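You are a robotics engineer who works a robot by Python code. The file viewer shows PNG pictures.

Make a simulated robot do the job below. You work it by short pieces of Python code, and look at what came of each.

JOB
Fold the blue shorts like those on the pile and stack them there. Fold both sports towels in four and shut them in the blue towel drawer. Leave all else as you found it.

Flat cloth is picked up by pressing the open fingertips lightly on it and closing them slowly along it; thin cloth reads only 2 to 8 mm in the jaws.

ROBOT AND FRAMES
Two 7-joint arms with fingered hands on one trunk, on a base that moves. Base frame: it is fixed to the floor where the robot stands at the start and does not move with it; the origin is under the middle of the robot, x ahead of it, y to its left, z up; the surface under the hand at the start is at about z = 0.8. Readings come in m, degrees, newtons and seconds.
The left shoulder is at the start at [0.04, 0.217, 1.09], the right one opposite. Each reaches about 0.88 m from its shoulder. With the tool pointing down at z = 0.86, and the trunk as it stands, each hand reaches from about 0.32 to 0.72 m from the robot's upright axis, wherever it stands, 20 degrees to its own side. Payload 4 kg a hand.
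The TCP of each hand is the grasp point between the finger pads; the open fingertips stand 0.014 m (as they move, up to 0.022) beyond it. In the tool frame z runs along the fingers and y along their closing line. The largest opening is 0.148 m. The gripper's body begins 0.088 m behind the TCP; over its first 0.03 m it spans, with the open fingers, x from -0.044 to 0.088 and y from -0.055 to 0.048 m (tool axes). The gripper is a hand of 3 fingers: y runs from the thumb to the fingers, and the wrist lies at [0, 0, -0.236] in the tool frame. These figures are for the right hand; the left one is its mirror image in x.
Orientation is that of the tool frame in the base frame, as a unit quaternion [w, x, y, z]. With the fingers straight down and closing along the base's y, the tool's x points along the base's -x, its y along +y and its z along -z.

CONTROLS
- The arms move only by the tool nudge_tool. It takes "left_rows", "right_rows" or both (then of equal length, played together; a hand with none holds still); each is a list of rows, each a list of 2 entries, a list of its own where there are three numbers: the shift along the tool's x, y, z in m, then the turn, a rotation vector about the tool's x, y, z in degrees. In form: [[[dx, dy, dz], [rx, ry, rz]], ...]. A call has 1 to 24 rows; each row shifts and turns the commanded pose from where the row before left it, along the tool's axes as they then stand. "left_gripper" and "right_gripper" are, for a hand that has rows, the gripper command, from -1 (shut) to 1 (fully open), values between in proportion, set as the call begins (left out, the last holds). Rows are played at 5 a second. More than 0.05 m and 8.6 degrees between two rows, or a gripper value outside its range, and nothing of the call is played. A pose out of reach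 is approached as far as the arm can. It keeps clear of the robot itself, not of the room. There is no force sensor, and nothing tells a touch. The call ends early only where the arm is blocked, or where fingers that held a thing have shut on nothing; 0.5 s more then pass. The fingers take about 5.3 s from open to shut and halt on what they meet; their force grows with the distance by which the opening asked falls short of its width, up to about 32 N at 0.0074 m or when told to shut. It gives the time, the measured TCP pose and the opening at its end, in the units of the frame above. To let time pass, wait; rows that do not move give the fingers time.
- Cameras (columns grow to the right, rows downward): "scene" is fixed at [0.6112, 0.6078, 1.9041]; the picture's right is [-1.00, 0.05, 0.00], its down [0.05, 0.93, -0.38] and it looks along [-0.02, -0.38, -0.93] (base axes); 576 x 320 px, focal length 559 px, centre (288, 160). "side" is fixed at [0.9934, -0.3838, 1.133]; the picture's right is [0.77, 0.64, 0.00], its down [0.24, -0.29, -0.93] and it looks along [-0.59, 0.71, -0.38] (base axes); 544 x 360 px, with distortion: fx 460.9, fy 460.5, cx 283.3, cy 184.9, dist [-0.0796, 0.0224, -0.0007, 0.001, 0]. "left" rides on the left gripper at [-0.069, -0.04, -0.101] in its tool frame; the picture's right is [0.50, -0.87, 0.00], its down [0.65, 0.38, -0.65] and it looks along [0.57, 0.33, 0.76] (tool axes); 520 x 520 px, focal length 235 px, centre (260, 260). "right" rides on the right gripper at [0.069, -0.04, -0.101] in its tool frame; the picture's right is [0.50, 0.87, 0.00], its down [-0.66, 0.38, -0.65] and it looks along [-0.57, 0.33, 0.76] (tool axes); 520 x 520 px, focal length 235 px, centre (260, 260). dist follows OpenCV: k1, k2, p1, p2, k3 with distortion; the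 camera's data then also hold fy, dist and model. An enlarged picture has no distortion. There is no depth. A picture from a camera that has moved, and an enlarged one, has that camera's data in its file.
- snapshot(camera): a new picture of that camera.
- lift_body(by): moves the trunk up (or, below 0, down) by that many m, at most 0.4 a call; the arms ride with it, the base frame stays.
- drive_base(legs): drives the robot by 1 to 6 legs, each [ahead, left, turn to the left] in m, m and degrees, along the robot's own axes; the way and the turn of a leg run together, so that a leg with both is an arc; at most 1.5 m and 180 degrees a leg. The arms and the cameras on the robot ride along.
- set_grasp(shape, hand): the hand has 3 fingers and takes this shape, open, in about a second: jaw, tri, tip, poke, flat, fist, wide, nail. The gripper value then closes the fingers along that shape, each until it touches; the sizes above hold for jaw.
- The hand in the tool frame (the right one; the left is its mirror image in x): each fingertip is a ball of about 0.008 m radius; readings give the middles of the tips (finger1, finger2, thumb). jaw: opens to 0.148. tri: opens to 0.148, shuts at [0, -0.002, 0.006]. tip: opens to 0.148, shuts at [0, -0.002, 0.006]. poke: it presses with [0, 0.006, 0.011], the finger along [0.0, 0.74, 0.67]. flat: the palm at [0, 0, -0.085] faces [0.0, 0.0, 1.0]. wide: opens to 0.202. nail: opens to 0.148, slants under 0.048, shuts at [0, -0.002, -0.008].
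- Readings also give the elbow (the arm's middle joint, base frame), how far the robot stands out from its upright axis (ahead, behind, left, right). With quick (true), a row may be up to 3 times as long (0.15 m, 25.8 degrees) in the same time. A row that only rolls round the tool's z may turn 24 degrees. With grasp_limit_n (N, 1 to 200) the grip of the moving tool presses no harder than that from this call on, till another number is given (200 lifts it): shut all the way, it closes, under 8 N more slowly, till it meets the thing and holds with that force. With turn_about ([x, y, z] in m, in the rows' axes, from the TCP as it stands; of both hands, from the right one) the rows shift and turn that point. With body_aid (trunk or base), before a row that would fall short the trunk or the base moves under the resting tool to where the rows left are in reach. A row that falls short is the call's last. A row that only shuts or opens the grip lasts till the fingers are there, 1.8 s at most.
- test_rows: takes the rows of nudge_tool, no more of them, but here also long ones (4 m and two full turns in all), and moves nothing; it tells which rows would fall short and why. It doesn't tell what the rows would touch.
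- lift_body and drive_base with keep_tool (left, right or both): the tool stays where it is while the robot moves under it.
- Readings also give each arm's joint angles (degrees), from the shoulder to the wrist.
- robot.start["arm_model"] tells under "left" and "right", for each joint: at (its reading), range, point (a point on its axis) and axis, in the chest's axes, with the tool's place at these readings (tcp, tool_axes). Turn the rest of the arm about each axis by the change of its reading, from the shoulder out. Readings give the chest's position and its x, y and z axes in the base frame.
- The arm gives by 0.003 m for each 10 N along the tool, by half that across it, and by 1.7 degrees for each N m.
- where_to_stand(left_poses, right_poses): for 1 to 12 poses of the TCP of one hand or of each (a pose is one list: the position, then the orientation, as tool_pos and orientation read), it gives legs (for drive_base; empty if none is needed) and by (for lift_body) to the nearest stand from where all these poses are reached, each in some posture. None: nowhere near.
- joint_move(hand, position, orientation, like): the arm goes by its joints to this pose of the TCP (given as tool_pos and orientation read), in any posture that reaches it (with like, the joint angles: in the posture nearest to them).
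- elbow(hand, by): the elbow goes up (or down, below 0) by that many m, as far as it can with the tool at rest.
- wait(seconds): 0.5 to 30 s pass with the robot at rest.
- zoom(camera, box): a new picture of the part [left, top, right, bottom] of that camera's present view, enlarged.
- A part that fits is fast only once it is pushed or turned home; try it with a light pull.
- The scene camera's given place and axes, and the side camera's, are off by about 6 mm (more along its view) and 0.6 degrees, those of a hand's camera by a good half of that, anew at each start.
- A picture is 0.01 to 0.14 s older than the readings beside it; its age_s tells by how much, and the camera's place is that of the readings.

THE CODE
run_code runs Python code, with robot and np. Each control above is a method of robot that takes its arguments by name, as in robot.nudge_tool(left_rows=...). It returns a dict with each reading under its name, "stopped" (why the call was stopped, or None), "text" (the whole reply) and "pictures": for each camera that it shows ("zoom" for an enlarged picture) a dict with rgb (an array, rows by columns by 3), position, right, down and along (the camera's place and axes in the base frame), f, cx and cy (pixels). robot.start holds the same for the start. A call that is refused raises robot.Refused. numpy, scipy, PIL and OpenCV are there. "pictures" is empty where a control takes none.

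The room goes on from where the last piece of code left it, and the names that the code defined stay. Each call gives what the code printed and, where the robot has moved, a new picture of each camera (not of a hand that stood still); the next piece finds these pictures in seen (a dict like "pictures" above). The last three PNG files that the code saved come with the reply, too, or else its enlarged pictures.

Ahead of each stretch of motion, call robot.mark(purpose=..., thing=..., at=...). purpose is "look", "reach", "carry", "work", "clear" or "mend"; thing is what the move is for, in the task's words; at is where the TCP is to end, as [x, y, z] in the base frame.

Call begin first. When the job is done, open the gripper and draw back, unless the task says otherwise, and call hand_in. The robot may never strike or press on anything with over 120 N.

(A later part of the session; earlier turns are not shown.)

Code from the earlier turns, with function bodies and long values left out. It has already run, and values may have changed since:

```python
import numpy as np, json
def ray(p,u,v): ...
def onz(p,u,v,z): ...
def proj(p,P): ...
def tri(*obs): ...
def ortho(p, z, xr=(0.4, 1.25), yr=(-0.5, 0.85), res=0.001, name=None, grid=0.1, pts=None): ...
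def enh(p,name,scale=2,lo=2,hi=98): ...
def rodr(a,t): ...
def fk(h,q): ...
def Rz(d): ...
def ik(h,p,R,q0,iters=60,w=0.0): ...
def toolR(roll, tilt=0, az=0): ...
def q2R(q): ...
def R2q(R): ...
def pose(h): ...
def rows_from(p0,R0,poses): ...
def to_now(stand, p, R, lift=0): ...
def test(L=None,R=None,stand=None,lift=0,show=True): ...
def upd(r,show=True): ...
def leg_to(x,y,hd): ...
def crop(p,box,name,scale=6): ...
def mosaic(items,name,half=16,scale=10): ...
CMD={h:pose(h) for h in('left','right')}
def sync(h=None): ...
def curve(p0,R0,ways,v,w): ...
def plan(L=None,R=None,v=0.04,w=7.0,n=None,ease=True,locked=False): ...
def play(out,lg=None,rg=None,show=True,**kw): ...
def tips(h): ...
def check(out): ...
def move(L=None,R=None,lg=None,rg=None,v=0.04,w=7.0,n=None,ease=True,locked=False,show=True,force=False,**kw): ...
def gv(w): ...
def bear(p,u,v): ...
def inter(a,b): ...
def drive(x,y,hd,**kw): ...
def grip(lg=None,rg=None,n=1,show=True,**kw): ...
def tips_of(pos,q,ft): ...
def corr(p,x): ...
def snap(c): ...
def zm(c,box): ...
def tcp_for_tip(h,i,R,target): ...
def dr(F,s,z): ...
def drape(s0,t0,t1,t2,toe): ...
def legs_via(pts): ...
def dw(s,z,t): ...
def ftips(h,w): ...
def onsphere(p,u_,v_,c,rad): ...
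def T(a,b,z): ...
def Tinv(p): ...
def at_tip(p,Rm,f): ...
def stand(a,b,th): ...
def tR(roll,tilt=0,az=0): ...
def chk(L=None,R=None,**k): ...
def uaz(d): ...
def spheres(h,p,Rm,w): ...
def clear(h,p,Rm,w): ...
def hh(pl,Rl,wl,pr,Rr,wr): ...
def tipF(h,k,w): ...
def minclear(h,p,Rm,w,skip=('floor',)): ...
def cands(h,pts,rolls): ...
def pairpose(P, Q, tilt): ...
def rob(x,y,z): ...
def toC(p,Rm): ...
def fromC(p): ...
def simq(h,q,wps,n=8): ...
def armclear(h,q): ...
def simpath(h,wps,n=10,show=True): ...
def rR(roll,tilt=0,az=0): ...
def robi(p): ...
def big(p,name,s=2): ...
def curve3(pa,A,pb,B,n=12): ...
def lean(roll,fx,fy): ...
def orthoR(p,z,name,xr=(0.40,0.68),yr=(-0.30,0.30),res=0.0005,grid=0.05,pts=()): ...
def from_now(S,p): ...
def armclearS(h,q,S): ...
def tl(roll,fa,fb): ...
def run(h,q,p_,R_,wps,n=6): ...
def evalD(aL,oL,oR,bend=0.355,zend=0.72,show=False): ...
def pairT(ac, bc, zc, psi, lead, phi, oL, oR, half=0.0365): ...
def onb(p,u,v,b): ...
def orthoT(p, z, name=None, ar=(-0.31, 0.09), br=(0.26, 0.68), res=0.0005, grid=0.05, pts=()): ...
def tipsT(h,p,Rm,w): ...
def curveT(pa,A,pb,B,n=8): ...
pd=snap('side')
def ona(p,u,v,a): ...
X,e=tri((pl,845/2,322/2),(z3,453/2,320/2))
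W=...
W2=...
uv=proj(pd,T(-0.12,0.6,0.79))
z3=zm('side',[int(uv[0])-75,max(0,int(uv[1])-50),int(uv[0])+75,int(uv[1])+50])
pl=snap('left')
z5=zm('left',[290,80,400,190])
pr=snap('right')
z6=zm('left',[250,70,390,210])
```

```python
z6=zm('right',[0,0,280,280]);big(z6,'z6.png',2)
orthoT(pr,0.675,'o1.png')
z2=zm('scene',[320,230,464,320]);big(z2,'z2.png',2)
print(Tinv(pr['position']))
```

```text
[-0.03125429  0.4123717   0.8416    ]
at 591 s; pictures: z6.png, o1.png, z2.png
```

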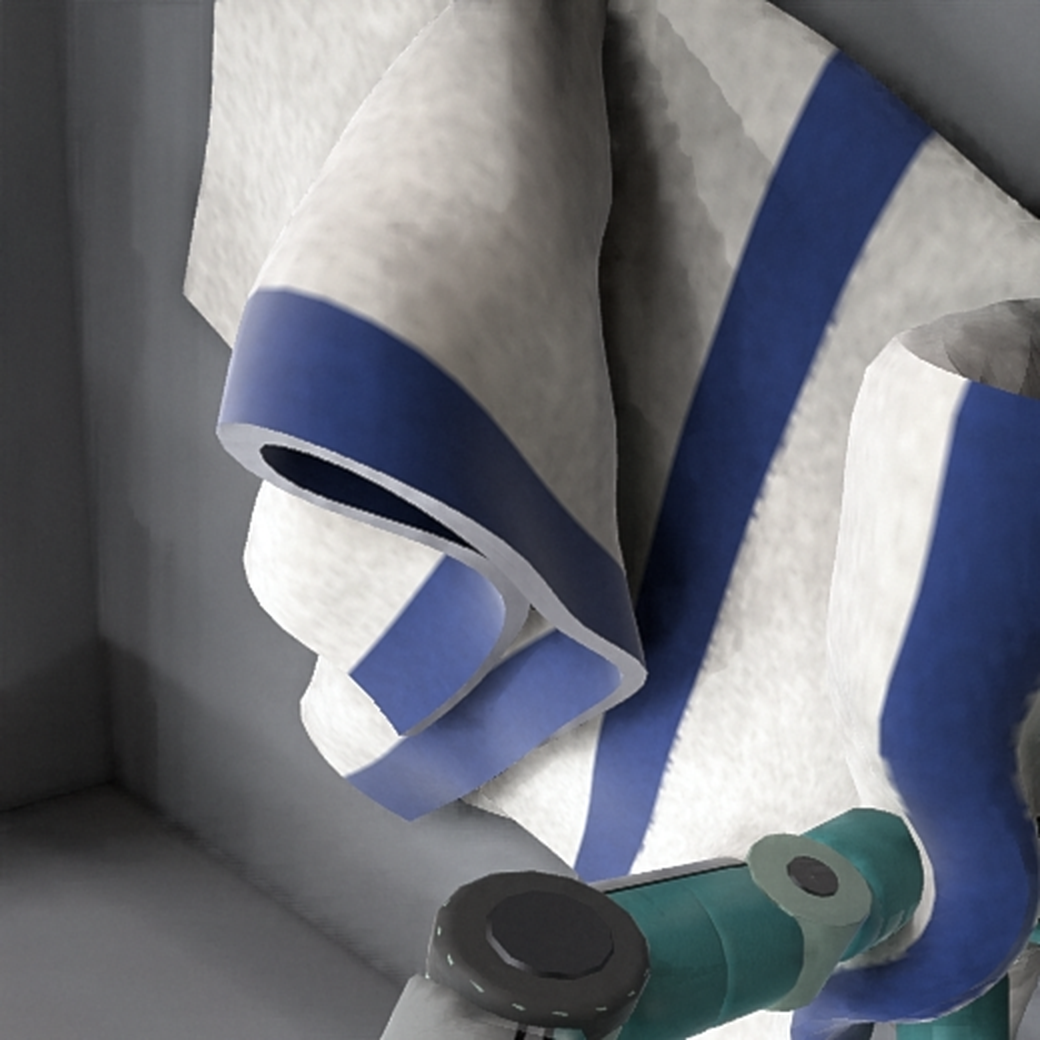

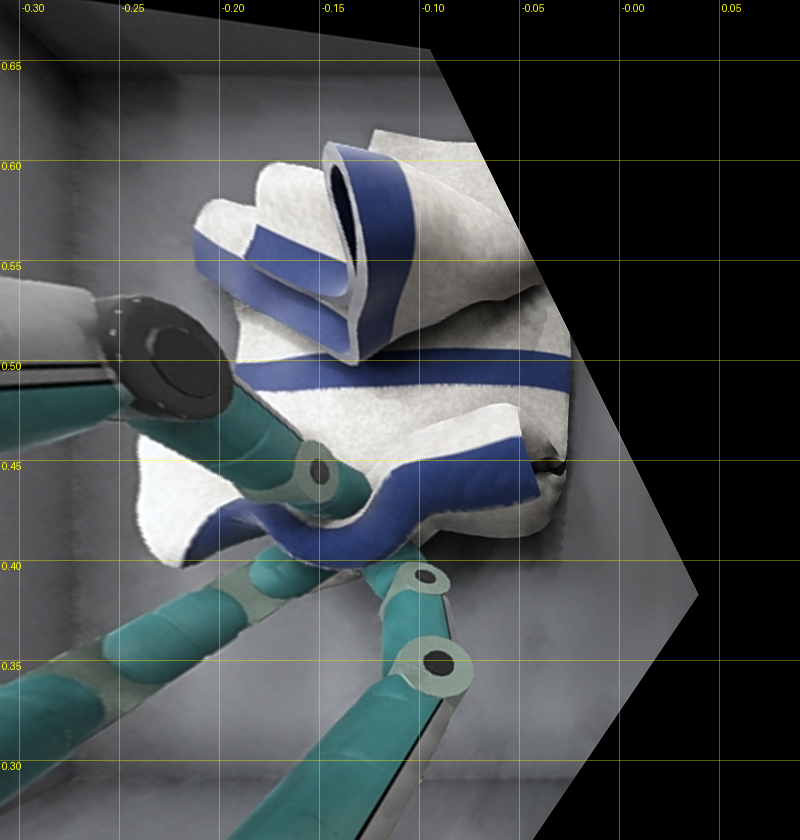

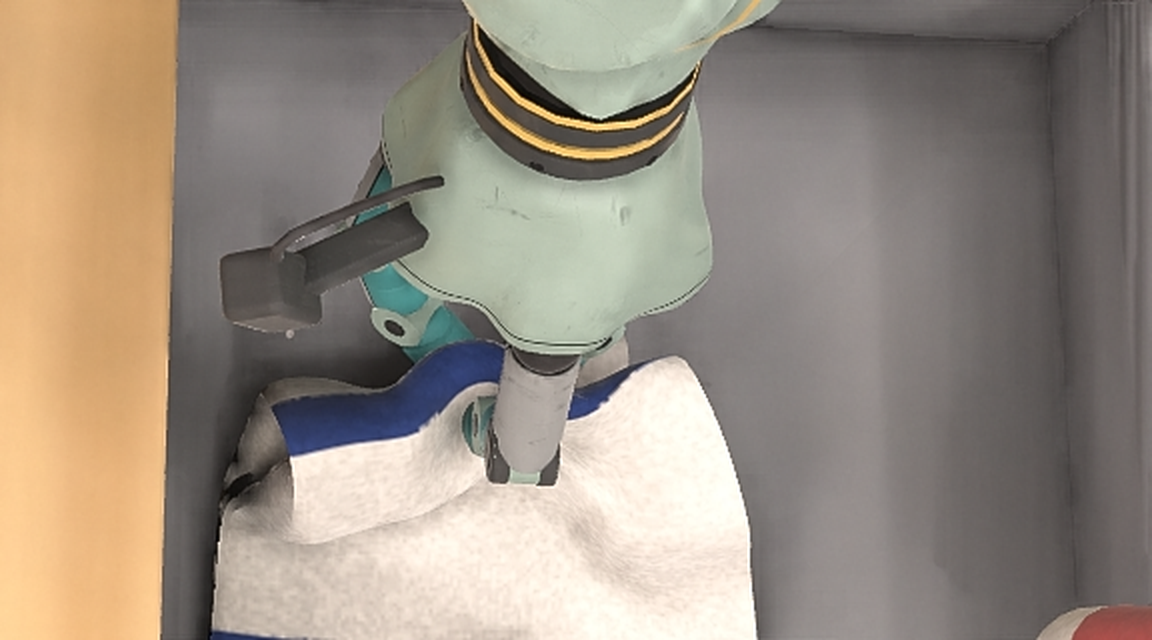

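```python
zl=zm('left',[280,120,360,200]);big(zl,'z5.png',2)
pl=snap('left')
orthoT(zl,0.67,'o1.png',ar=(-0.25,0.09),br=(0.5,0.68))
print(Tinv(pl['position']))
```

```text
[-0.41900466  0.51837538  1.1687    ]
at 591 s; pictures: z5.png, o1.png
```

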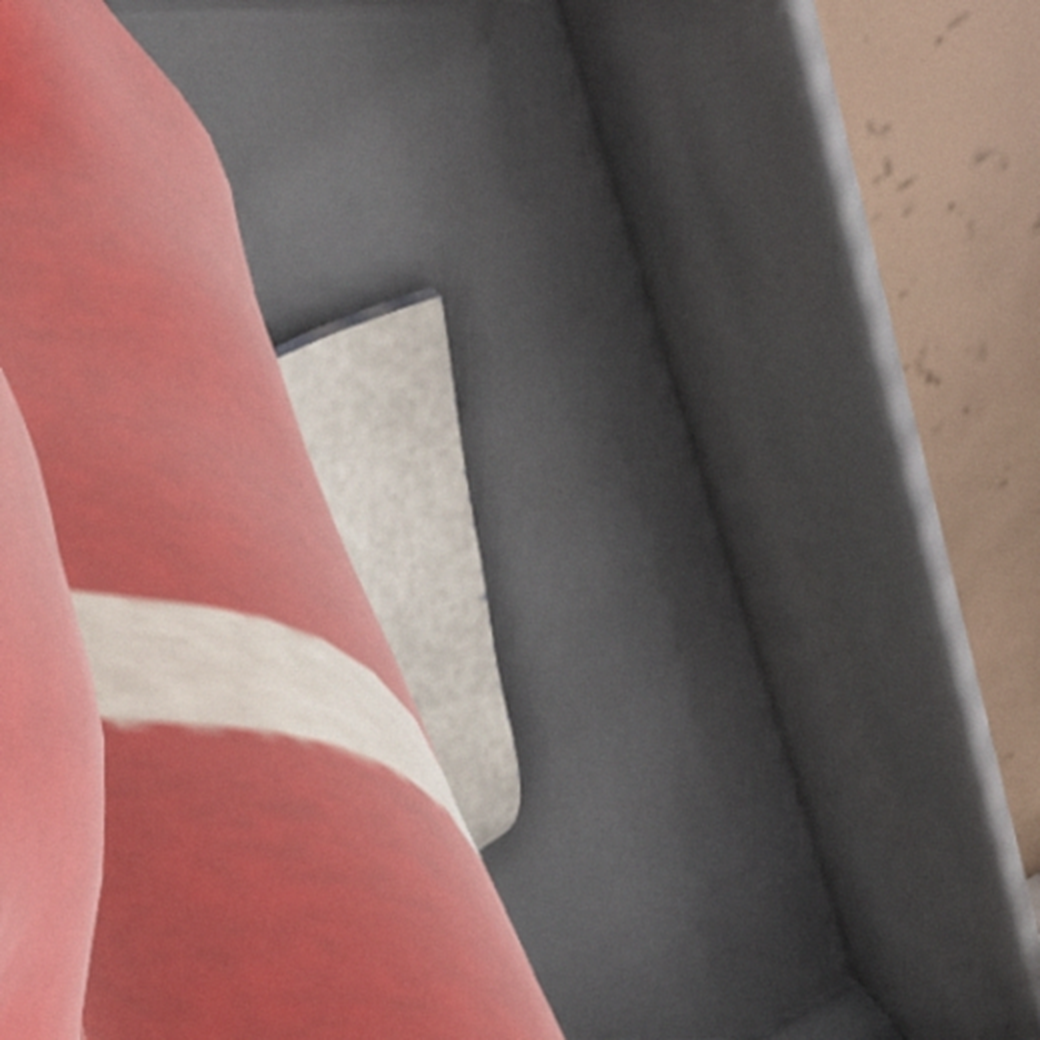

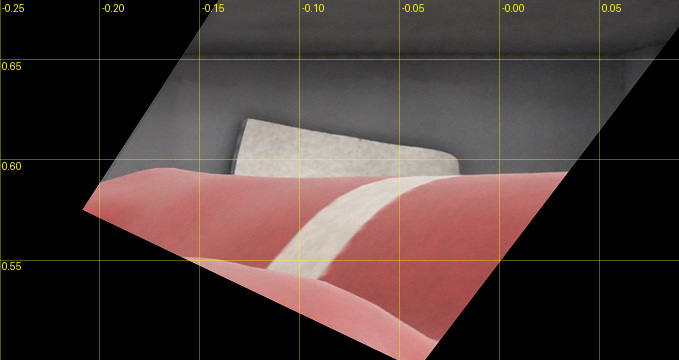

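```python
pr_c=pr;z6_c=z6
robot.mark(purpose='mend',thing='white sports towel',at=T(-0.125,0.49,0.81).tolist())
W=[(T(-0.103,0.402,0.722),tl(180,0,19))]
out=plan(R=W,n=4);out['right']+=[out['right'][-1]]*2
r=play(out,rg=gv(0.045),show=False)
W=[(T(-0.105,0.40,0.765),tl(180,0,16)),(T(-0.115,0.44,0.805),tl(180,0,14)),(T(-0.125,0.49,0.81),tl(180,0,14))]
print(simpath('right',W,show=False),[round(minclear('right',*w,0.045),3) for w in W])
r=move(R=W,v=0.022,w=4)
pr=snap('right');big(pr,'r.png',2);orthoT(pr,0.675,'o1.png')
```

```text
0.106 [0.046, 0.063, 0.074]
stopped None t 594.5 base [0.1658, -0.0105, 70.7] chest z 1.0866
  left [0.1954, 0.5224, 1.0795] z [ 0.22  0.11 -0.97] w 0.014 q [114.5, 36.2, -84.6, 96.1, -110.5, 114.4, 38.9] elb [-0.115, 0.432, 1.219]
  right [0.3995, 0.4999, 0.8108] z [ 0.02  0.24 -0.97] w 0.0461 q [81.7, 22.1, -85.9, 95.5, -141.6, 101.8, 28.4] elb [0.599, 0.25, 1.039]
  err right [-0.5 -0.4  0.8] deg 0.1 tips [[0.425, 0.484, 0.8017], [0.3719, 0.4894, 0.8015], [0.4028, 0.5312, 0.8118]]
at 595 s; pictures: scene, right, side, r.png, o1.png
```

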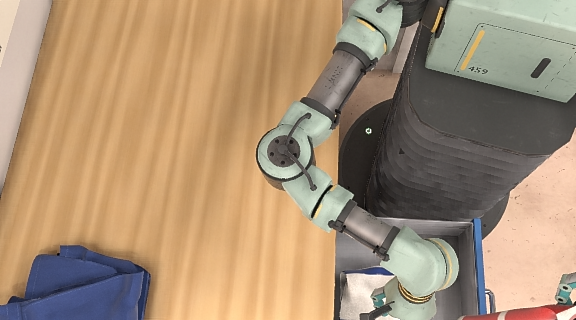

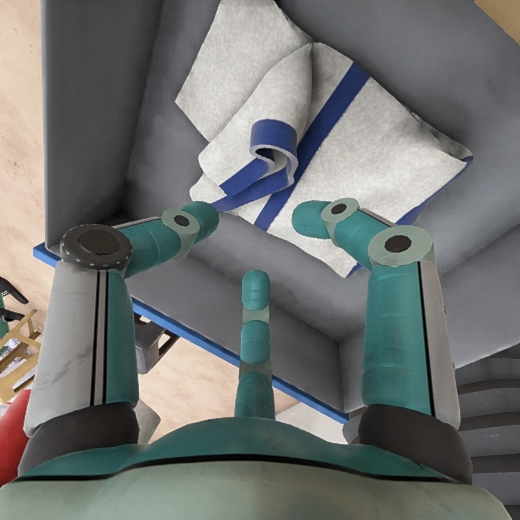

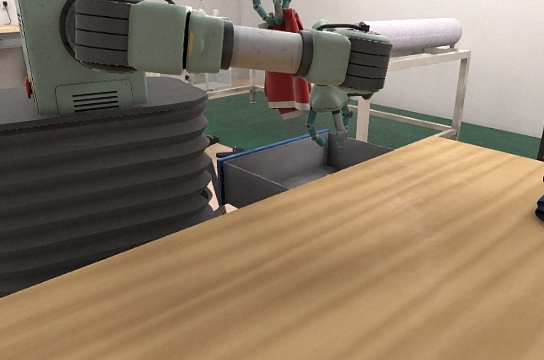

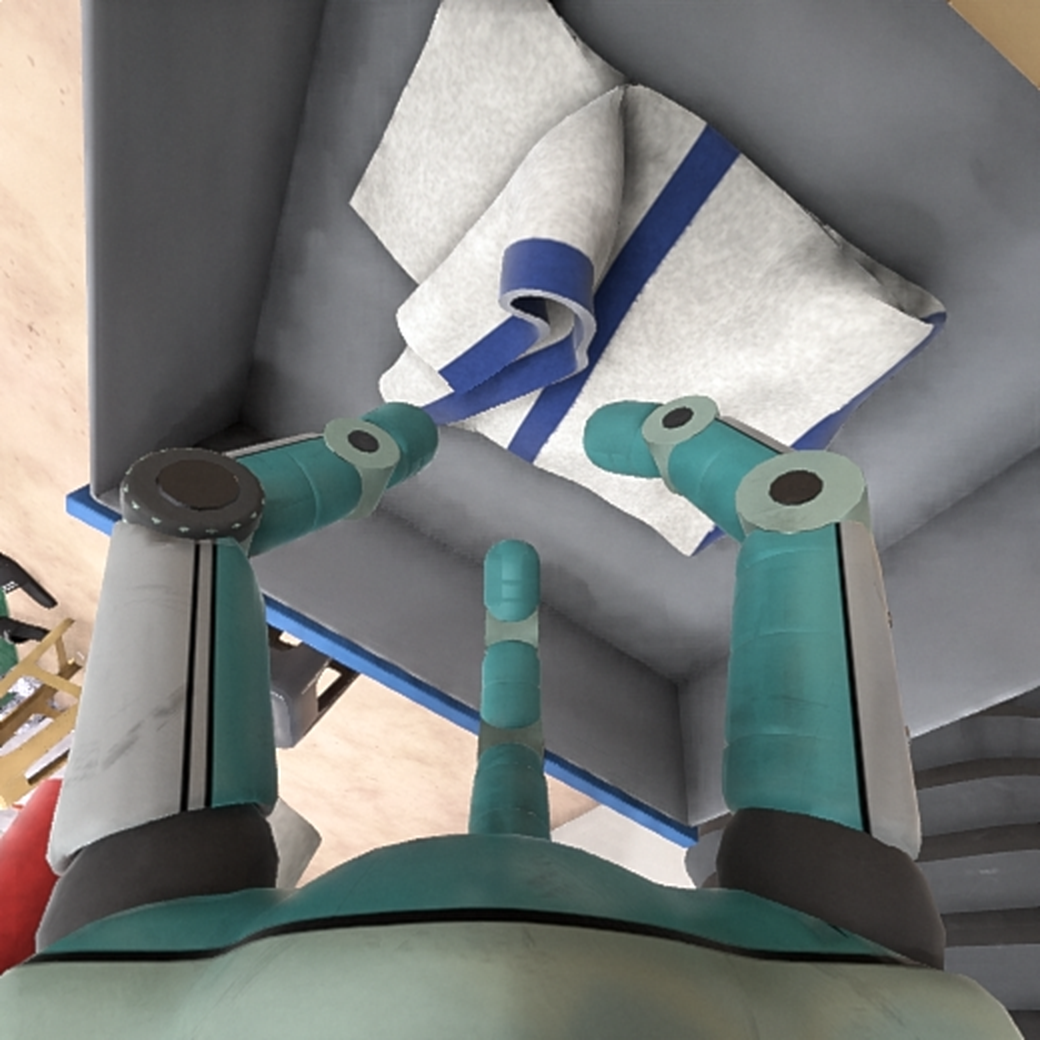

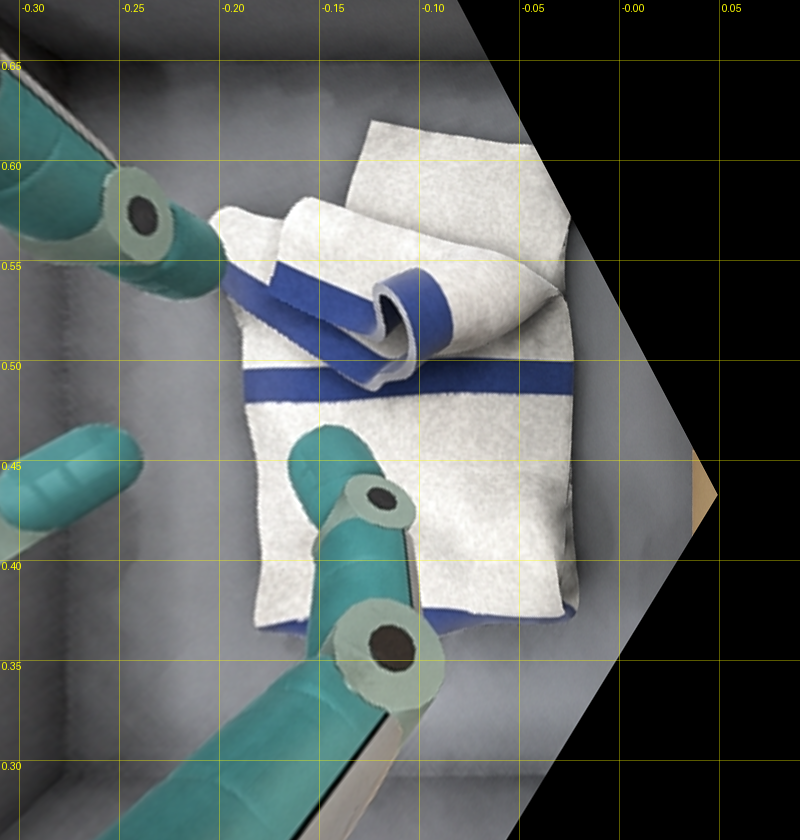

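```python
z7=zm('right',[170,90,330,250]);big(z7,'z7.png',2)
```

```text
at 595 s; pictures: z7.png
```

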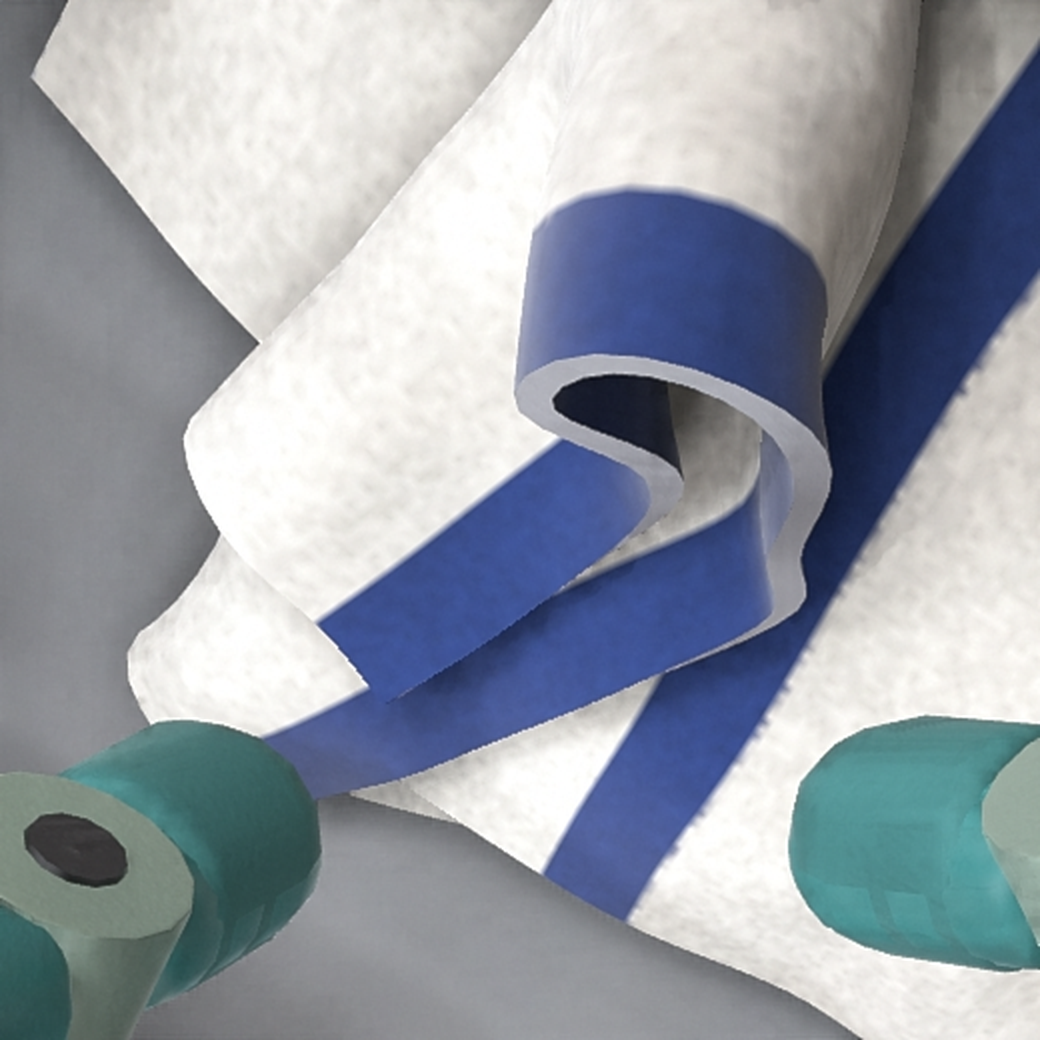

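```python
P={'stripe open far':((575,872),(543,875)),'T1 corner':((400,735),(388,700)),'T1 band edge':((350,675),(317,624)),'T1 bend':((520,605),(668,495)),'T0 bend':((635,680),(790,610)),'fold':((240,445),(535,395)),'B1 corner':((184,293),(32,76)),'T0 roll':((302,710),(128,660)),'T1 roll':((245,565),(185,440))}
for k,(a,b) in P.items():
    X,e=tri((z6_c,a[0]/2,a[1]/2),(z7,b[0]/2,b[1]/2));print(k,Tinv(X).round(3),np.round(e,4))
print([Tinv(onz(z6_c,412/2,820/2,z)).round(3).tolist() for z in (0.68,0.69,0.70)])
print(Tinv(z7['position']))
```

```text
stripe open far [-0.186  0.495  0.681] [0.0007 0.0007]
T1 corner [-0.164  0.53   0.701] [0.0003 0.0003]
T1 band edge [-0.16   0.545  0.699] [0. 0.]
T1 bend [-0.116  0.509  0.704] [0.0022 0.0022]
T0 bend [-0.119  0.487  0.699] [0.0008 0.0008]
fold [-0.102  0.528  0.739] [0.0013 0.0013]
B1 corner [-0.126  0.622  0.669] [0.0001 0.0001]
T0 roll [-0.195  0.574  0.68 ] [0.0007 0.0007]
T1 roll [-0.15   0.573  0.699] [0.0024 0.0024]
[[-0.206, 0.54, 0.68], [-0.195, 0.532, 0.69], [-0.184, 0.525, 0.7]]
[-0.05653363  0.50425992  0.9185    ]
at 595 s; pictures: none, as the robot has not moved
```

```python
zl=zm('left',[130,10,350,230]);big(zl,'z5.png',2)
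uv=proj(pd,T(-0.33,0.49,0.9));print(uv)
zs=zm('side',[int(uv[0])-54,int(uv[1])-36,int(uv[0])+54,int(uv[1])+36]);big(zs,'z3.png',2)
```

```text
[276.07318655  90.58964023]
at 595 s; pictures: z5.png, z3.png
```

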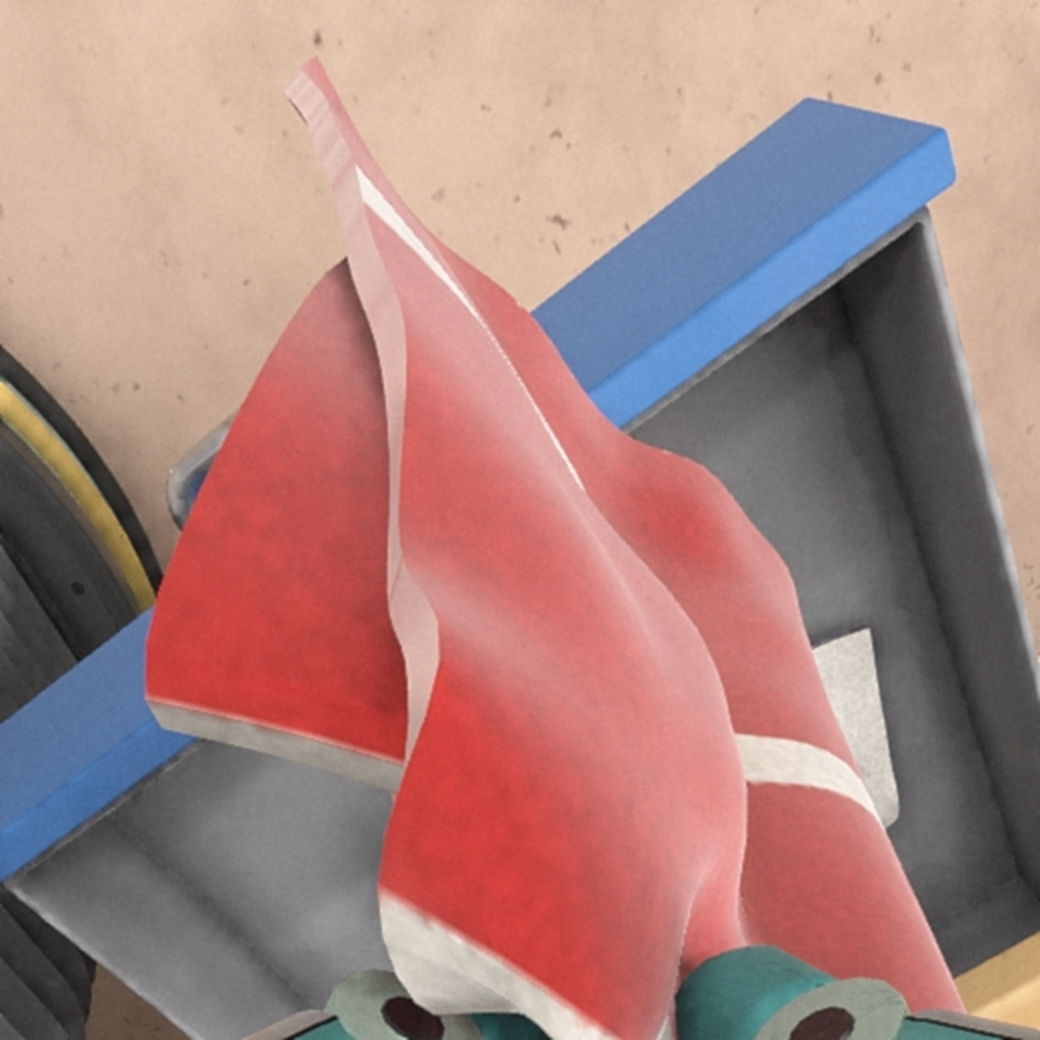

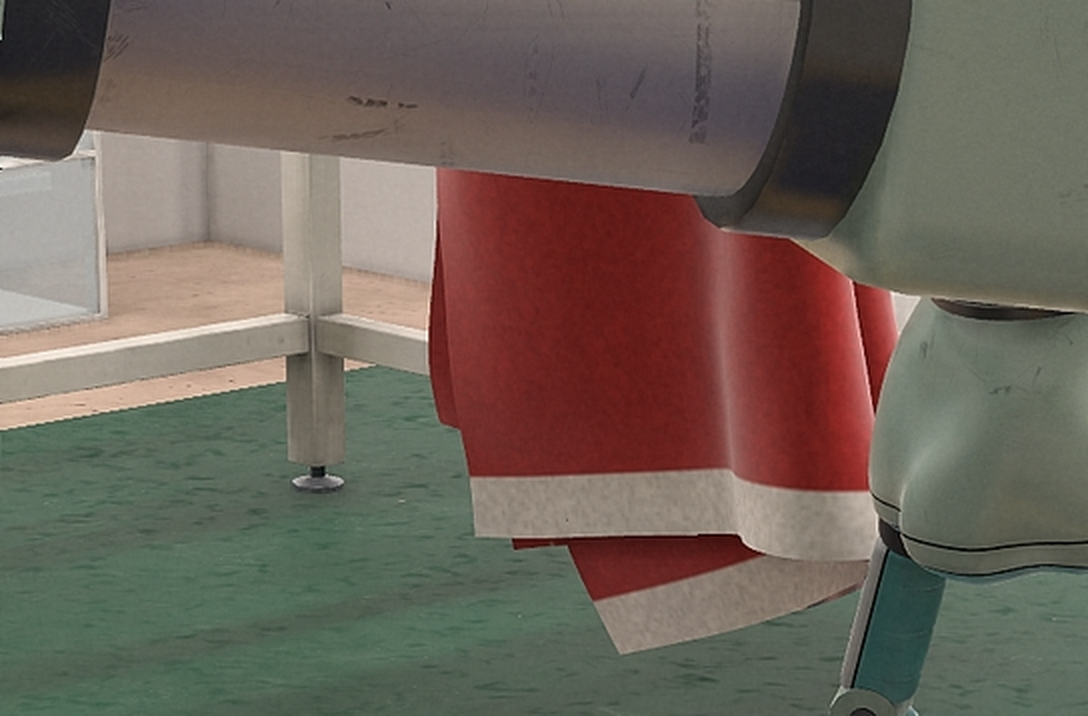

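```python
for j in robot.start['arm_model']['right']['joints'] if 'joints' in robot.start['arm_model']['right'] else []: print(j['range'])
Rt=tl(195,15,4)
Wa=[(T(-0.099,0.499,0.772),Rt),(T(-0.087,0.502,0.719),Rt)]
Wb=[(T(-0.088,0.512,0.718),Rt)]
Wc=[(T(-0.095,0.50,0.80),tl(190,-5,6)),(T(-0.10,0.47,0.90),tl(182,-30,8)),(T(-0.10,0.46,1.03),tl(170,-34,12)),(T(-0.10,0.43,1.13),tl(135,-25,28)),(T(-0.09,0.39,1.17),tl(90,0,38))]
Wd=[(T(0.02,0.34,1.14),tl(80,8,37)),(T(0.15,0.28,1.06),tl(70,12,35)),(T(0.28,0.22,0.95),tl(68,12,35)),(T(0.37,0.18,0.865),tl(68,8,36)),(T(0.41,0.165,0.84),tl(68,5,38))]
print(simpath('right',Wa+Wb+Wc+Wd))
print([round(minclear('right',*w,0.075),3) for w in Wa+Wb],[round(minclear('right',*w,0.012),3) for w in Wc+Wd])
print([hh(*CMD['left'],0.014,*w,0.05)[0] for w in Wa+Wc])
print(tipsT('right',*Wa[1],0.075),tipsT('right',*Wb[0],0.012))
```

```text
right [86.0, 11.0, -100.0, 77.0, -138.0, 107.0, 5.0] 0.0001 elbow [0.038, 0.294, 1.056]
   right [80.0, 11.0, -101.0, 72.0, -140.0, 102.0, 5.0] 0.0001 elbow [0.037, 0.289, 1.02]
   right [80.0, 10.0, -101.0, 69.0, -139.0, 101.0, 4.0] 0.0001 elbow [0.028, 0.292, 1.019]
   right [82.0, 23.0, -86.0, 82.0, -129.0, 99.0, 6.0] 0.0003 elbow [0.103, 0.26, 1.038]
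   right [78.0, 35.0, -67.0, 91.0, -112.0, 96.0, 9.0] 0.0 elbow [0.164, 0.212, 1.031]
   right [88.0, 36.0, -60.0, 91.0, -108.0, 104.0, 23.0] 0.0002 elbow [0.171, 0.211, 1.088]
   right [98.0, 37.0, -55.0, 105.0, -119.0, 110.0, 68.0] 0.0 elbow [0.178, 0.198, 1.146]
   right [114.0, 33.0, -63.0, 116.0, -138.0, 131.0, 112.0] 0.0 elbow [0.153, 0.19, 1.228]
   right [114.0, 50.0, -65.0, 126.0, -139.0, 134.0, 111.0] 0.0002 elbow [0.223, 0.111, 1.201]
   right [100.0, 77.0, -62.0, 134.0, -137.0, 121.0, 109.0] 0.0001 elbow [0.278, -0.031, 1.119]
   right [86.0, 104.0, -76.0, 127.0, -124.0, 77.0, 103.0] 0.0001 elbow [0.252, -0.19, 1.098]
   right [86.0, 109.0, -94.0, 107.0, -103.0, 53.0, 82.0] 0.0002 elbow [0.24, -0.216, 1.091]
   right [90.0, 107.0, -101.0, 94.0, -87.0, 50.0, 64.0] 0.0001 elbow [0.243, -0.21, 1.082]
  min clear {'table': 0.144, 'front': 0.158, 'near': 0.184, 'far': 0.175, 'wall': 0.27}
0.144
[0.035, 0.027, 0.028] [0.045, 0.105, 0.225, 0.324, 0.362, 0.319, 0.239, 0.129, 0.045, 0.02]
[0.105, 0.145, 0.169, 0.213, 0.154, 0.147, 0.181]
[[-0.0972, 0.5464, 0.7132], [-0.0429, 0.4903, 0.7238], [-0.1162, 0.4706, 0.7027]] [[-0.0901, 0.5259, 0.7122], [-0.0734, 0.5087, 0.7155], [-0.0959, 0.5026, 0.709]]
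at 595 s; pictures: none, as the robot has not moved
```

```python
Wc=[(T(-0.095,0.50,0.80),tl(190,-5,6)),(T(-0.10,0.47,0.90),tl(186,-30,8)),(T(-0.10,0.46,1.03),tl(184,-35,10)),(T(-0.10,0.44,1.17),tl(182,-35,15))]
Wd=[(T(-0.05,0.34,1.285),tl(182,-35,20)),(T(0.06,0.22,1.305),tl(182,-35,20)),(T(0.135,0.15,1.275),tl(182,-35,20)),(T(0.145,0.24,1.14),tl(182,-35,15)),(T(0.15,0.35,1.0),tl(182,-35,10)),(T(0.15,0.45,0.89),tl(182,-35,5)),(T(0.15,0.52,0.84),tl(182,-35,0))]
print(simpath('right',Wa+Wb+Wc+Wd))
```

```text
right [86.0, 11.0, -100.0, 77.0, -138.0, 107.0, 5.0] 0.0001 elbow [0.038, 0.294, 1.056]
   right [80.0, 11.0, -101.0, 72.0, -140.0, 102.0, 5.0] 0.0001 elbow [0.037, 0.289, 1.02]
   right [80.0, 10.0, -101.0, 69.0, -139.0, 101.0, 4.0] 0.0001 elbow [0.028, 0.292, 1.019]
   right [82.0, 23.0, -86.0, 82.0, -129.0, 99.0, 6.0] 0.0003 elbow [0.103, 0.26, 1.038]
   right [78.0, 35.0, -67.0, 91.0, -111.0, 96.0, 5.0] 0.0 elbow [0.165, 0.212, 1.032]
   right [89.0, 35.0, -62.0, 89.0, -105.0, 104.0, 7.0] 0.0003 elbow [0.17, 0.212, 1.093]
   right [104.0, 34.0, -60.0, 84.0, -103.0, 113.0, 9.0] 0.0 elbow [0.159, 0.207, 1.178]
   right [119.0, 42.0, -57.0, 85.0, -100.0, 126.0, 7.0] 0.0001 elbow [0.19, 0.136, 1.241]
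   right [132.0, 59.0, -65.0, 84.0, -101.0, 146.0, -14.0] 0.0003 elbow [0.24, 0.026, 1.236]
   right [150.0, 72.0, -88.0, 83.0, -108.0, 161.0, -40.0] 0.0003 elbow [0.259, -0.059, 1.209]
   right [124.0, 76.0, -86.0, 92.0, -92.0, 130.0, -28.0] 0.0 elbow [0.274, -0.038, 1.154]
   right [104.0, 67.0, -92.0, 82.0, -86.0, 108.0, -31.0] 0.0001 elbow [0.267, 0.039, 1.129]
   right [92.0, 46.0, -96.0, 51.0, -85.0, 107.0, -46.0] 0.0001 elbow [0.214, 0.161, 1.093]
   right [87.0, 25.0, -103.0, 11.0, -85.0, 118.0, -68.0] 0.0266 elbow [0.114, 0.256, 1.06]
  min clear {'table': 0.144, 'front': 0.158, 'near': 0.184, 'far': 0.175, 'wall': 0.428}
-1
at 595 s; pictures: none, as the robot has not moved
```

```python
Rt=tl(195,34,7)
WL=[(T(-0.395,0.48,1.09),tl(180,12,8))]
Wa=[(T(-0.125,0.494,0.765),Rt),(T(-0.088,0.503,0.720),Rt)]
Wb=[(T(-0.088,0.513,0.718),Rt)]
Wc=[(T(-0.10,0.50,0.80),tl(190,12,6)),(T(-0.11,0.47,0.90),tl(182,-8,8)),(T(-0.11,0.47,1.03),tl(165,-10,12)),(T(-0.11,0.44,1.13),tl(125,-8,18)),(T(-0.10,0.40,1.17),tl(85,0,20))]
Wd=[(T(0.01,0.35,1.14),tl(75,8,15)),(T(0.13,0.30,1.06),tl(70,10,12)),(T(0.24,0.26,0.96),tl(70,6,8)),(T(0.32,0.23,0.875),tl(70,0,6)),(T(0.36,0.215,0.84),tl(70,-5,6))]
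print(simpath('left',WL));print(simpath('right',Wa+Wb+Wc+Wd))
print([round(minclear('right',*w,0.07),3) for w in Wa+Wb],[round(minclear('right',*w,0.012),3) for w in Wc+Wd])
print([hh(*WL[0],0.014,*w,0.05)[0] for w in Wa+Wc])
print(tipsT('right',*Wa[0],0.07),tipsT('right',*Wa[1],0.07),tipsT('right',*Wb[0],0.012))
print(robot.start['arm_model']['right'].keys() if isinstance(robot.start['arm_model']['right'],dict) else '')
print(str(robot.start['arm_model']['right'])[:1500])
```

```text
left [117.0, 45.0, -86.0, 100.0, -109.0, 117.0, 33.0] 0.0001 elbow [-0.683, 0.345, 1.216]
  min clear {'table': 0.579, 'front': 0.448, 'near': 0.461, 'far': 0.523, 'wall': 0.75}
0.448
   right [88.0, -3.0, -113.0, 72.0, -145.0, 116.0, 10.0] 0.0001 elbow [-0.047, 0.314, 1.063]
   right [83.0, 0.0, -114.0, 68.0, -147.0, 110.0, 10.0] 0.0001 elbow [-0.029, 0.308, 1.03]
   right [82.0, -1.0, -114.0, 64.0, -147.0, 109.0, 8.0] 0.0001 elbow [-0.036, 0.309, 1.026]
   right [88.0, 14.0, -97.0, 81.0, -137.0, 107.0, 11.0] 0.0 elbow [0.055, 0.288, 1.068]
   right [89.0, 27.0, -80.0, 93.0, -126.0, 107.0, 17.0] 0.0 elbow [0.125, 0.25, 1.086]
   right [100.0, 26.0, -74.0, 90.0, -123.0, 117.0, 29.0] 0.0003 elbow [0.122, 0.244, 1.156]
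   right [109.0, 26.0, -67.0, 92.0, -128.0, 129.0, 66.0] 0.0 elbow [0.118, 0.23, 1.208]
   right [115.0, 26.0, -67.0, 96.0, -136.0, 143.0, 100.0] 0.0002 elbow [0.113, 0.215, 1.244]
   right [119.0, 41.0, -75.0, 105.0, -137.0, 149.0, 98.0] 0.0003 elbow [0.183, 0.15, 1.236]
   right [112.0, 61.0, -78.0, 115.0, -139.0, 144.0, 93.0] 0.0 elbow [0.254, 0.059, 1.168]
   right [98.0, 78.0, -79.0, 110.0, -135.0, 127.0, 83.0] 0.0 elbow [0.279, -0.031, 1.107]
   right [87.0, 85.0, -82.0, 96.0, -124.0, 107.0, 74.0] 0.0 elbow [0.279, -0.07, 1.087]
   right [83.0, 85.0, -85.0, 83.0, -115.0, 101.0, 63.0] 0.0 elbow [0.279, -0.07, 1.082]
  min clear {'table': 0.158, 'front': 0.092, 'near': 0.184, 'far': 0.158, 'wall': 0.415}
0.092
[0.073, 0.04, 0.041] [0.065, 0.123, 0.234, 0.329, 0.365, 0.321, 0.242, 0.143, 0.059, 0.023]
[0.111, 0.169, 0.166, 0.216, 0.19, 0.189, 0.229]
[[-0.1323, 0.5363, 0.7586], [-0.0868, 0.4822, 0.782], [-0.1458, 0.4656, 0.7396]] [[-0.0953, 0.5453, 0.7136], [-0.0498, 0.4912, 0.737], [-0.1088, 0.4746, 0.6946]] [[-0.0881, 0.5272, 0.7126], [-0.0733, 0.5096, 0.7202], [-0.0925, 0.5042, 0.7064]]
dict_keys(['at', 'range', 'point', 'axis', 'slides', 'tcp', 'tool_axes'])
{'at': [112.0, 19.59, -99.67, 102.54, -101.52, 100.74, 138.92], 'range': [[-66.0, 170.0], [-23.0, 147.0], [-147.0, 147.0], [2.0, 144.0], [-164.0, 164.0], [-164.0, 164.0], [-172.0, 172.0]], 'point': [[0.0354, -0.148, 0.0008], [0.0354, -0.2181, 0.0007], [0.131, -0.2549, 0.0397], [0.365, -0.3128, 0.1298], [0.4083, -0.2296, 0.1307], [0.4406, -0.0445, 0.1108], [0.4411, -0.0443, 0.0558]], 'axis': [[0.0, -1.0, -0.0014], [0.3785, 0.0013, -0.9256], [0.872, -0.3358, 0.3561], [-0.321, 0.1569, 0.934], [0.1714, 0.9795, -0.1056], [-0.6491, 0.5698, -0.5039], [0.0086, 0.0033, -1.0]], 'slides': [False, False, False, False, False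, False, False], 'tcp': [0.4427, -0.0437, -0.1249], 'tool_axes': [[-1.0, -0.0013, -0.0086], [-0.0013, 1.0, 0.0033], [0.0086, 0.0033, -1.0]]}
at 595 s; pictures: none, as the robot has not moved
```

```python
Wc=[(T(-0.10,0.495,0.79),tl(192,15,7)),(T(-0.11,0.44,0.90),tl(184,0,8)),(T(-0.11,0.37,1.01),tl(180,-5,10)),(T(-0.11,0.32,1.065),tl(180,-5,10))]
Wd=[(T(-0.105,0.305,0.99),tl(180,-5,8)),(T(-0.10,0.33,0.935),tl(180,-3,5)),(T(-0.095,0.42,0.885),tl(182,0,3)),(T(-0.092,0.51,0.80),tl(185,6,5)),(T(-0.09,0.55,0.735),tl(188,10,9)),(T(-0.09,0.555,0.705),tl(188,12,10))]
print(simpath('right',Wa+Wb+Wc+Wd))
print([round(minclear('right',*w,0.012),3) for w in Wc+Wd])
print([hh(*WL[0],0.014,*w,0.05)[0] for w in Wc+Wd])
```

```text
right [88.0, -3.0, -113.0, 72.0, -145.0, 116.0, 10.0] 0.0001 elbow [-0.047, 0.314, 1.063]
   right [83.0, 0.0, -114.0, 68.0, -147.0, 110.0, 10.0] 0.0001 elbow [-0.029, 0.308, 1.03]
   right [82.0, -1.0, -114.0, 64.0, -147.0, 109.0, 8.0] 0.0001 elbow [-0.036, 0.309, 1.026]
   right [88.0, 13.0, -100.0, 83.0, -139.0, 107.0, 12.0] 0.0 elbow [0.05, 0.29, 1.067]
   right [93.0, 26.0, -85.0, 101.0, -130.0, 112.0, 21.0] 0.0 elbow [0.121, 0.252, 1.105]
   right [101.0, 32.0, -74.0, 114.0, -121.0, 121.0, 29.0] 0.0003 elbow [0.153, 0.219, 1.157]
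   right [108.0, 34.0, -69.0, 118.0, -115.0, 127.0, 31.0] 0.0001 elbow [0.159, 0.201, 1.194]
   right [98.0, 37.0, -71.0, 127.0, -119.0, 122.0, 37.0] 0.0002 elbow [0.174, 0.203, 1.141]
   right [93.0, 35.0, -77.0, 123.0, -124.0, 119.0, 34.0] 0.0001 elbow [0.168, 0.213, 1.112]
   right [91.0, 28.0, -86.0, 102.0, -128.0, 114.0, 21.0] 0.0 elbow [0.131, 0.245, 1.097]
   right [85.0, 16.0, -92.0, 77.0, -134.0, 105.0, 10.0] 0.0001 elbow [0.069, 0.281, 1.057]
   right [79.0, 10.0, -95.0, 65.0, -139.0, 96.0, 8.0] 0.0 elbow [0.03, 0.291, 1.018]
   right [77.0, 8.0, -96.0, 61.0, -142.0, 93.0, 9.0] 0.0001 elbow [0.016, 0.291, 0.999]
  min clear {'table': 0.126, 'front': 0.092, 'near': 0.165, 'far': 0.153, 'wall': 0.621}
0.092
[0.062, 0.126, 0.216, 0.266, 0.196, 0.146, 0.105, 0.053, 0.042, 0.035]
[0.159, 0.186, 0.219, 0.243, 0.252, 0.242, 0.201, 0.196, 0.213, 0.223]
at 595 s; pictures: none, as the robot has not moved
```

```python
robot.mark(purpose='mend',thing='white sports towel',at=Wa[1][0].tolist())
WR=[(T(-0.133,0.49,0.795),tl(190,24,9)),Wa[0],Wa[1]]
out=plan(R=WR,v=0.016,w=4.5);N=len(out['right'])
oL=plan(L=WL,n=6)['left'];out['left']=oL+[oL[-1]]*(N-len(oL))
print(N,min(hh(*a,0.014,*b,0.07) for a,b in zip(out['left'],out['right'])),min(minclear('right',*b,0.07) for b in out['right']))
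assert check(out)
r=play(out,rg=gv(0.07))
pr=snap('right');big(pr,'r.png',2)
```

```text
14 (0.102, 'dip', 'wrist') 0.04
stopped None t 597.7 base [0.1658, -0.0105, 70.7] chest z 1.0874
  left [0.13, 0.5191, 1.089] z [ 0.22  0.11 -0.97] w 0.014 q [117.3, 45.3, -85.5, 100.7, -109.3, 117.3, 33.5] elb [-0.171, 0.412, 1.218]
  right [0.4382, 0.5099, 0.7206] z [ 0.57  0.06 -0.82] w 0.0695 q [84.6, 0.2, -116.5, 69.3, -144.5, 108.5, 12.7] elb [0.477, 0.31, 1.04]
  err right [0.  0.5 0.6] deg 0.3 tips [[0.4748, 0.4945, 0.7377], [0.4144, 0.4844, 0.6952], [0.4354, 0.553, 0.7142]]
  err left [-0.4  1.  -1. ] deg 0.3 tips [[0.1225, 0.5154, 1.0809], [0.1434, 0.5124, 1.086], [0.1332, 0.5372, 1.0853]]
at 598 s; pictures: scene, right, left, side, r.png
```

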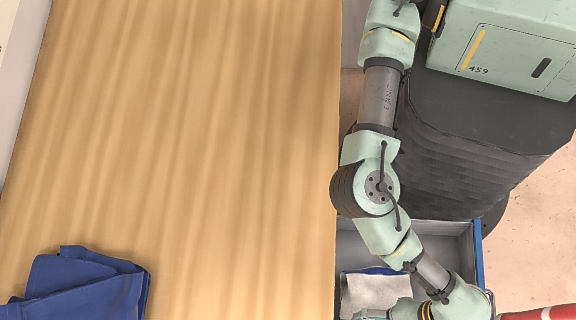

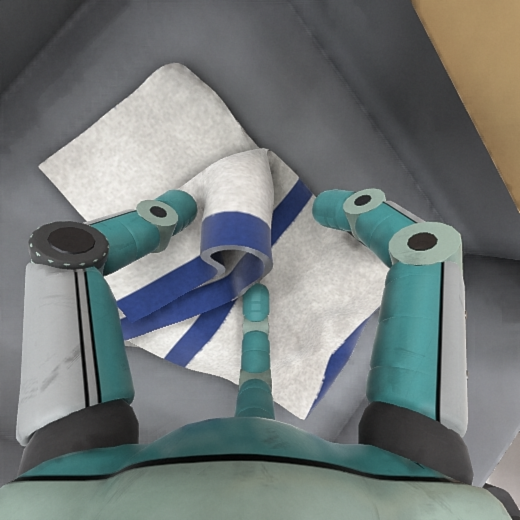

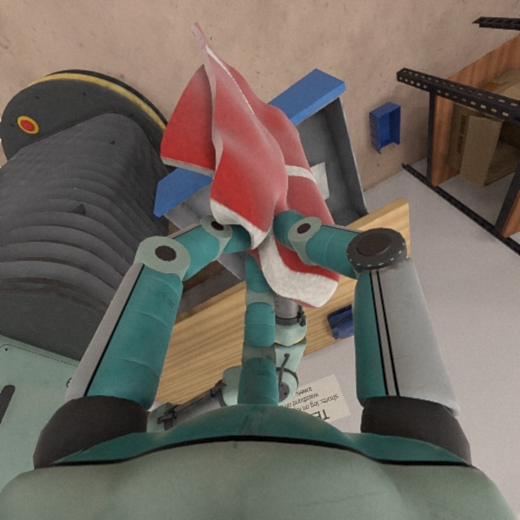

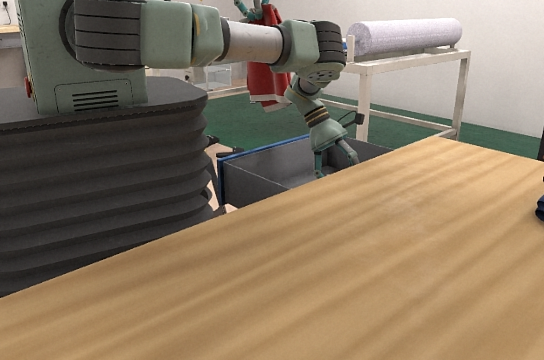

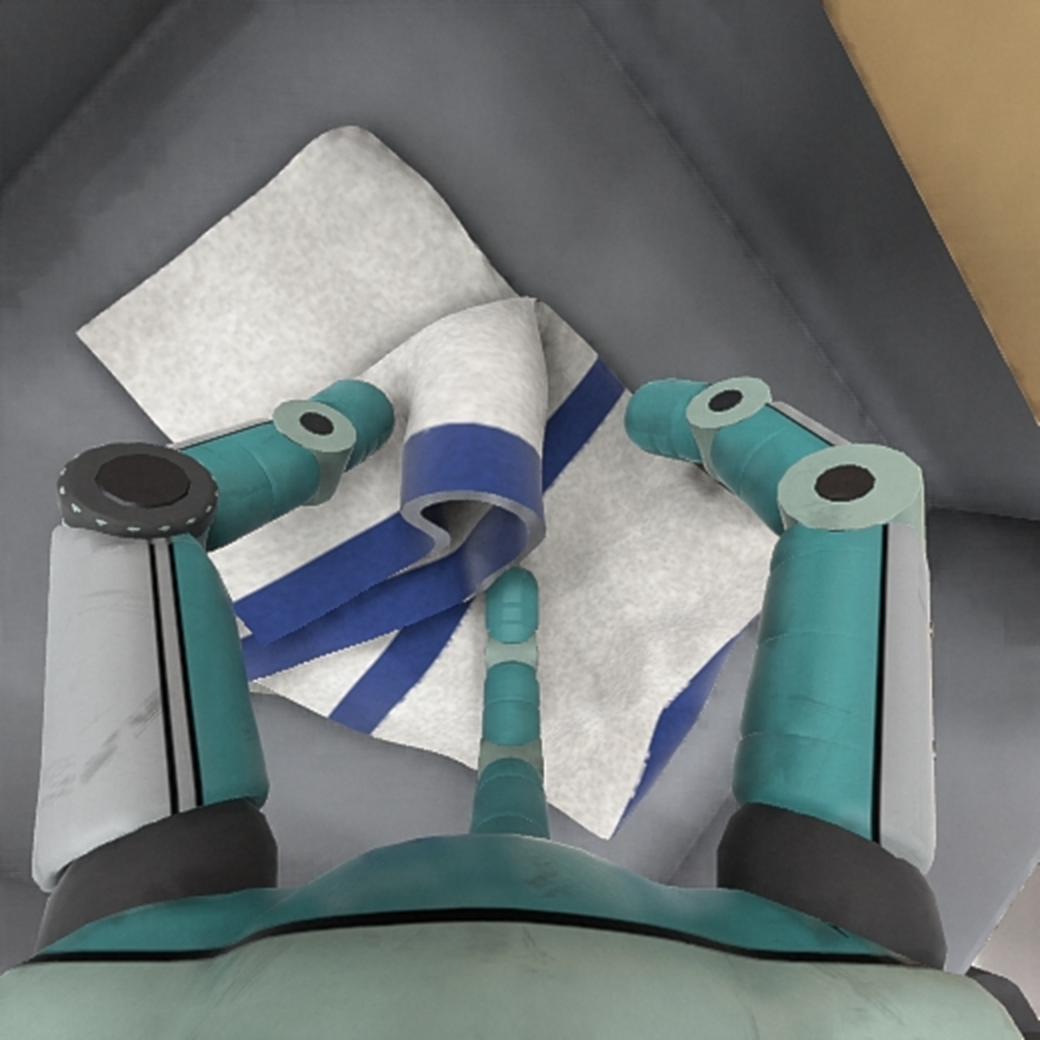

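```python
Wb=[(T(-0.086,0.512,0.714),Rt)]
robot.mark(purpose='mend',thing='white sports towel',at=Wb[0][0].tolist())
out=plan(R=Wb,n=10,ease=False);out['right']+= [out['right'][-1]]*4
r=play(out,rg=-0.97,grasp_limit_n=20)
pr=snap('right');big(pr,'r.png',2)
```

```text
stopped None t 600.8 base [0.1658, -0.0105, 70.7] chest z 1.0874
  left [0.1299, 0.5191, 1.089] z [ 0.22  0.11 -0.97] w 0.014 q [117.3, 45.3, -85.5, 100.7, -109.3, 117.3, 33.5] elb [-0.171, 0.412, 1.218]
  right [0.4406, 0.518, 0.7151] z [ 0.57  0.06 -0.82] w 0.0007 q [83.6, -0.6, -116.5, 66.0, -144.3, 107.2, 11.3] elb [0.471, 0.31, 1.035]
  err right [-0.5 -0.1  1.1] deg 0.3 tips [[0.455, 0.512, 0.7157], [0.4362, 0.5077, 0.7024], [0.4438, 0.5261, 0.7097]]
at 601 s; pictures: scene, right, side, r.png
```

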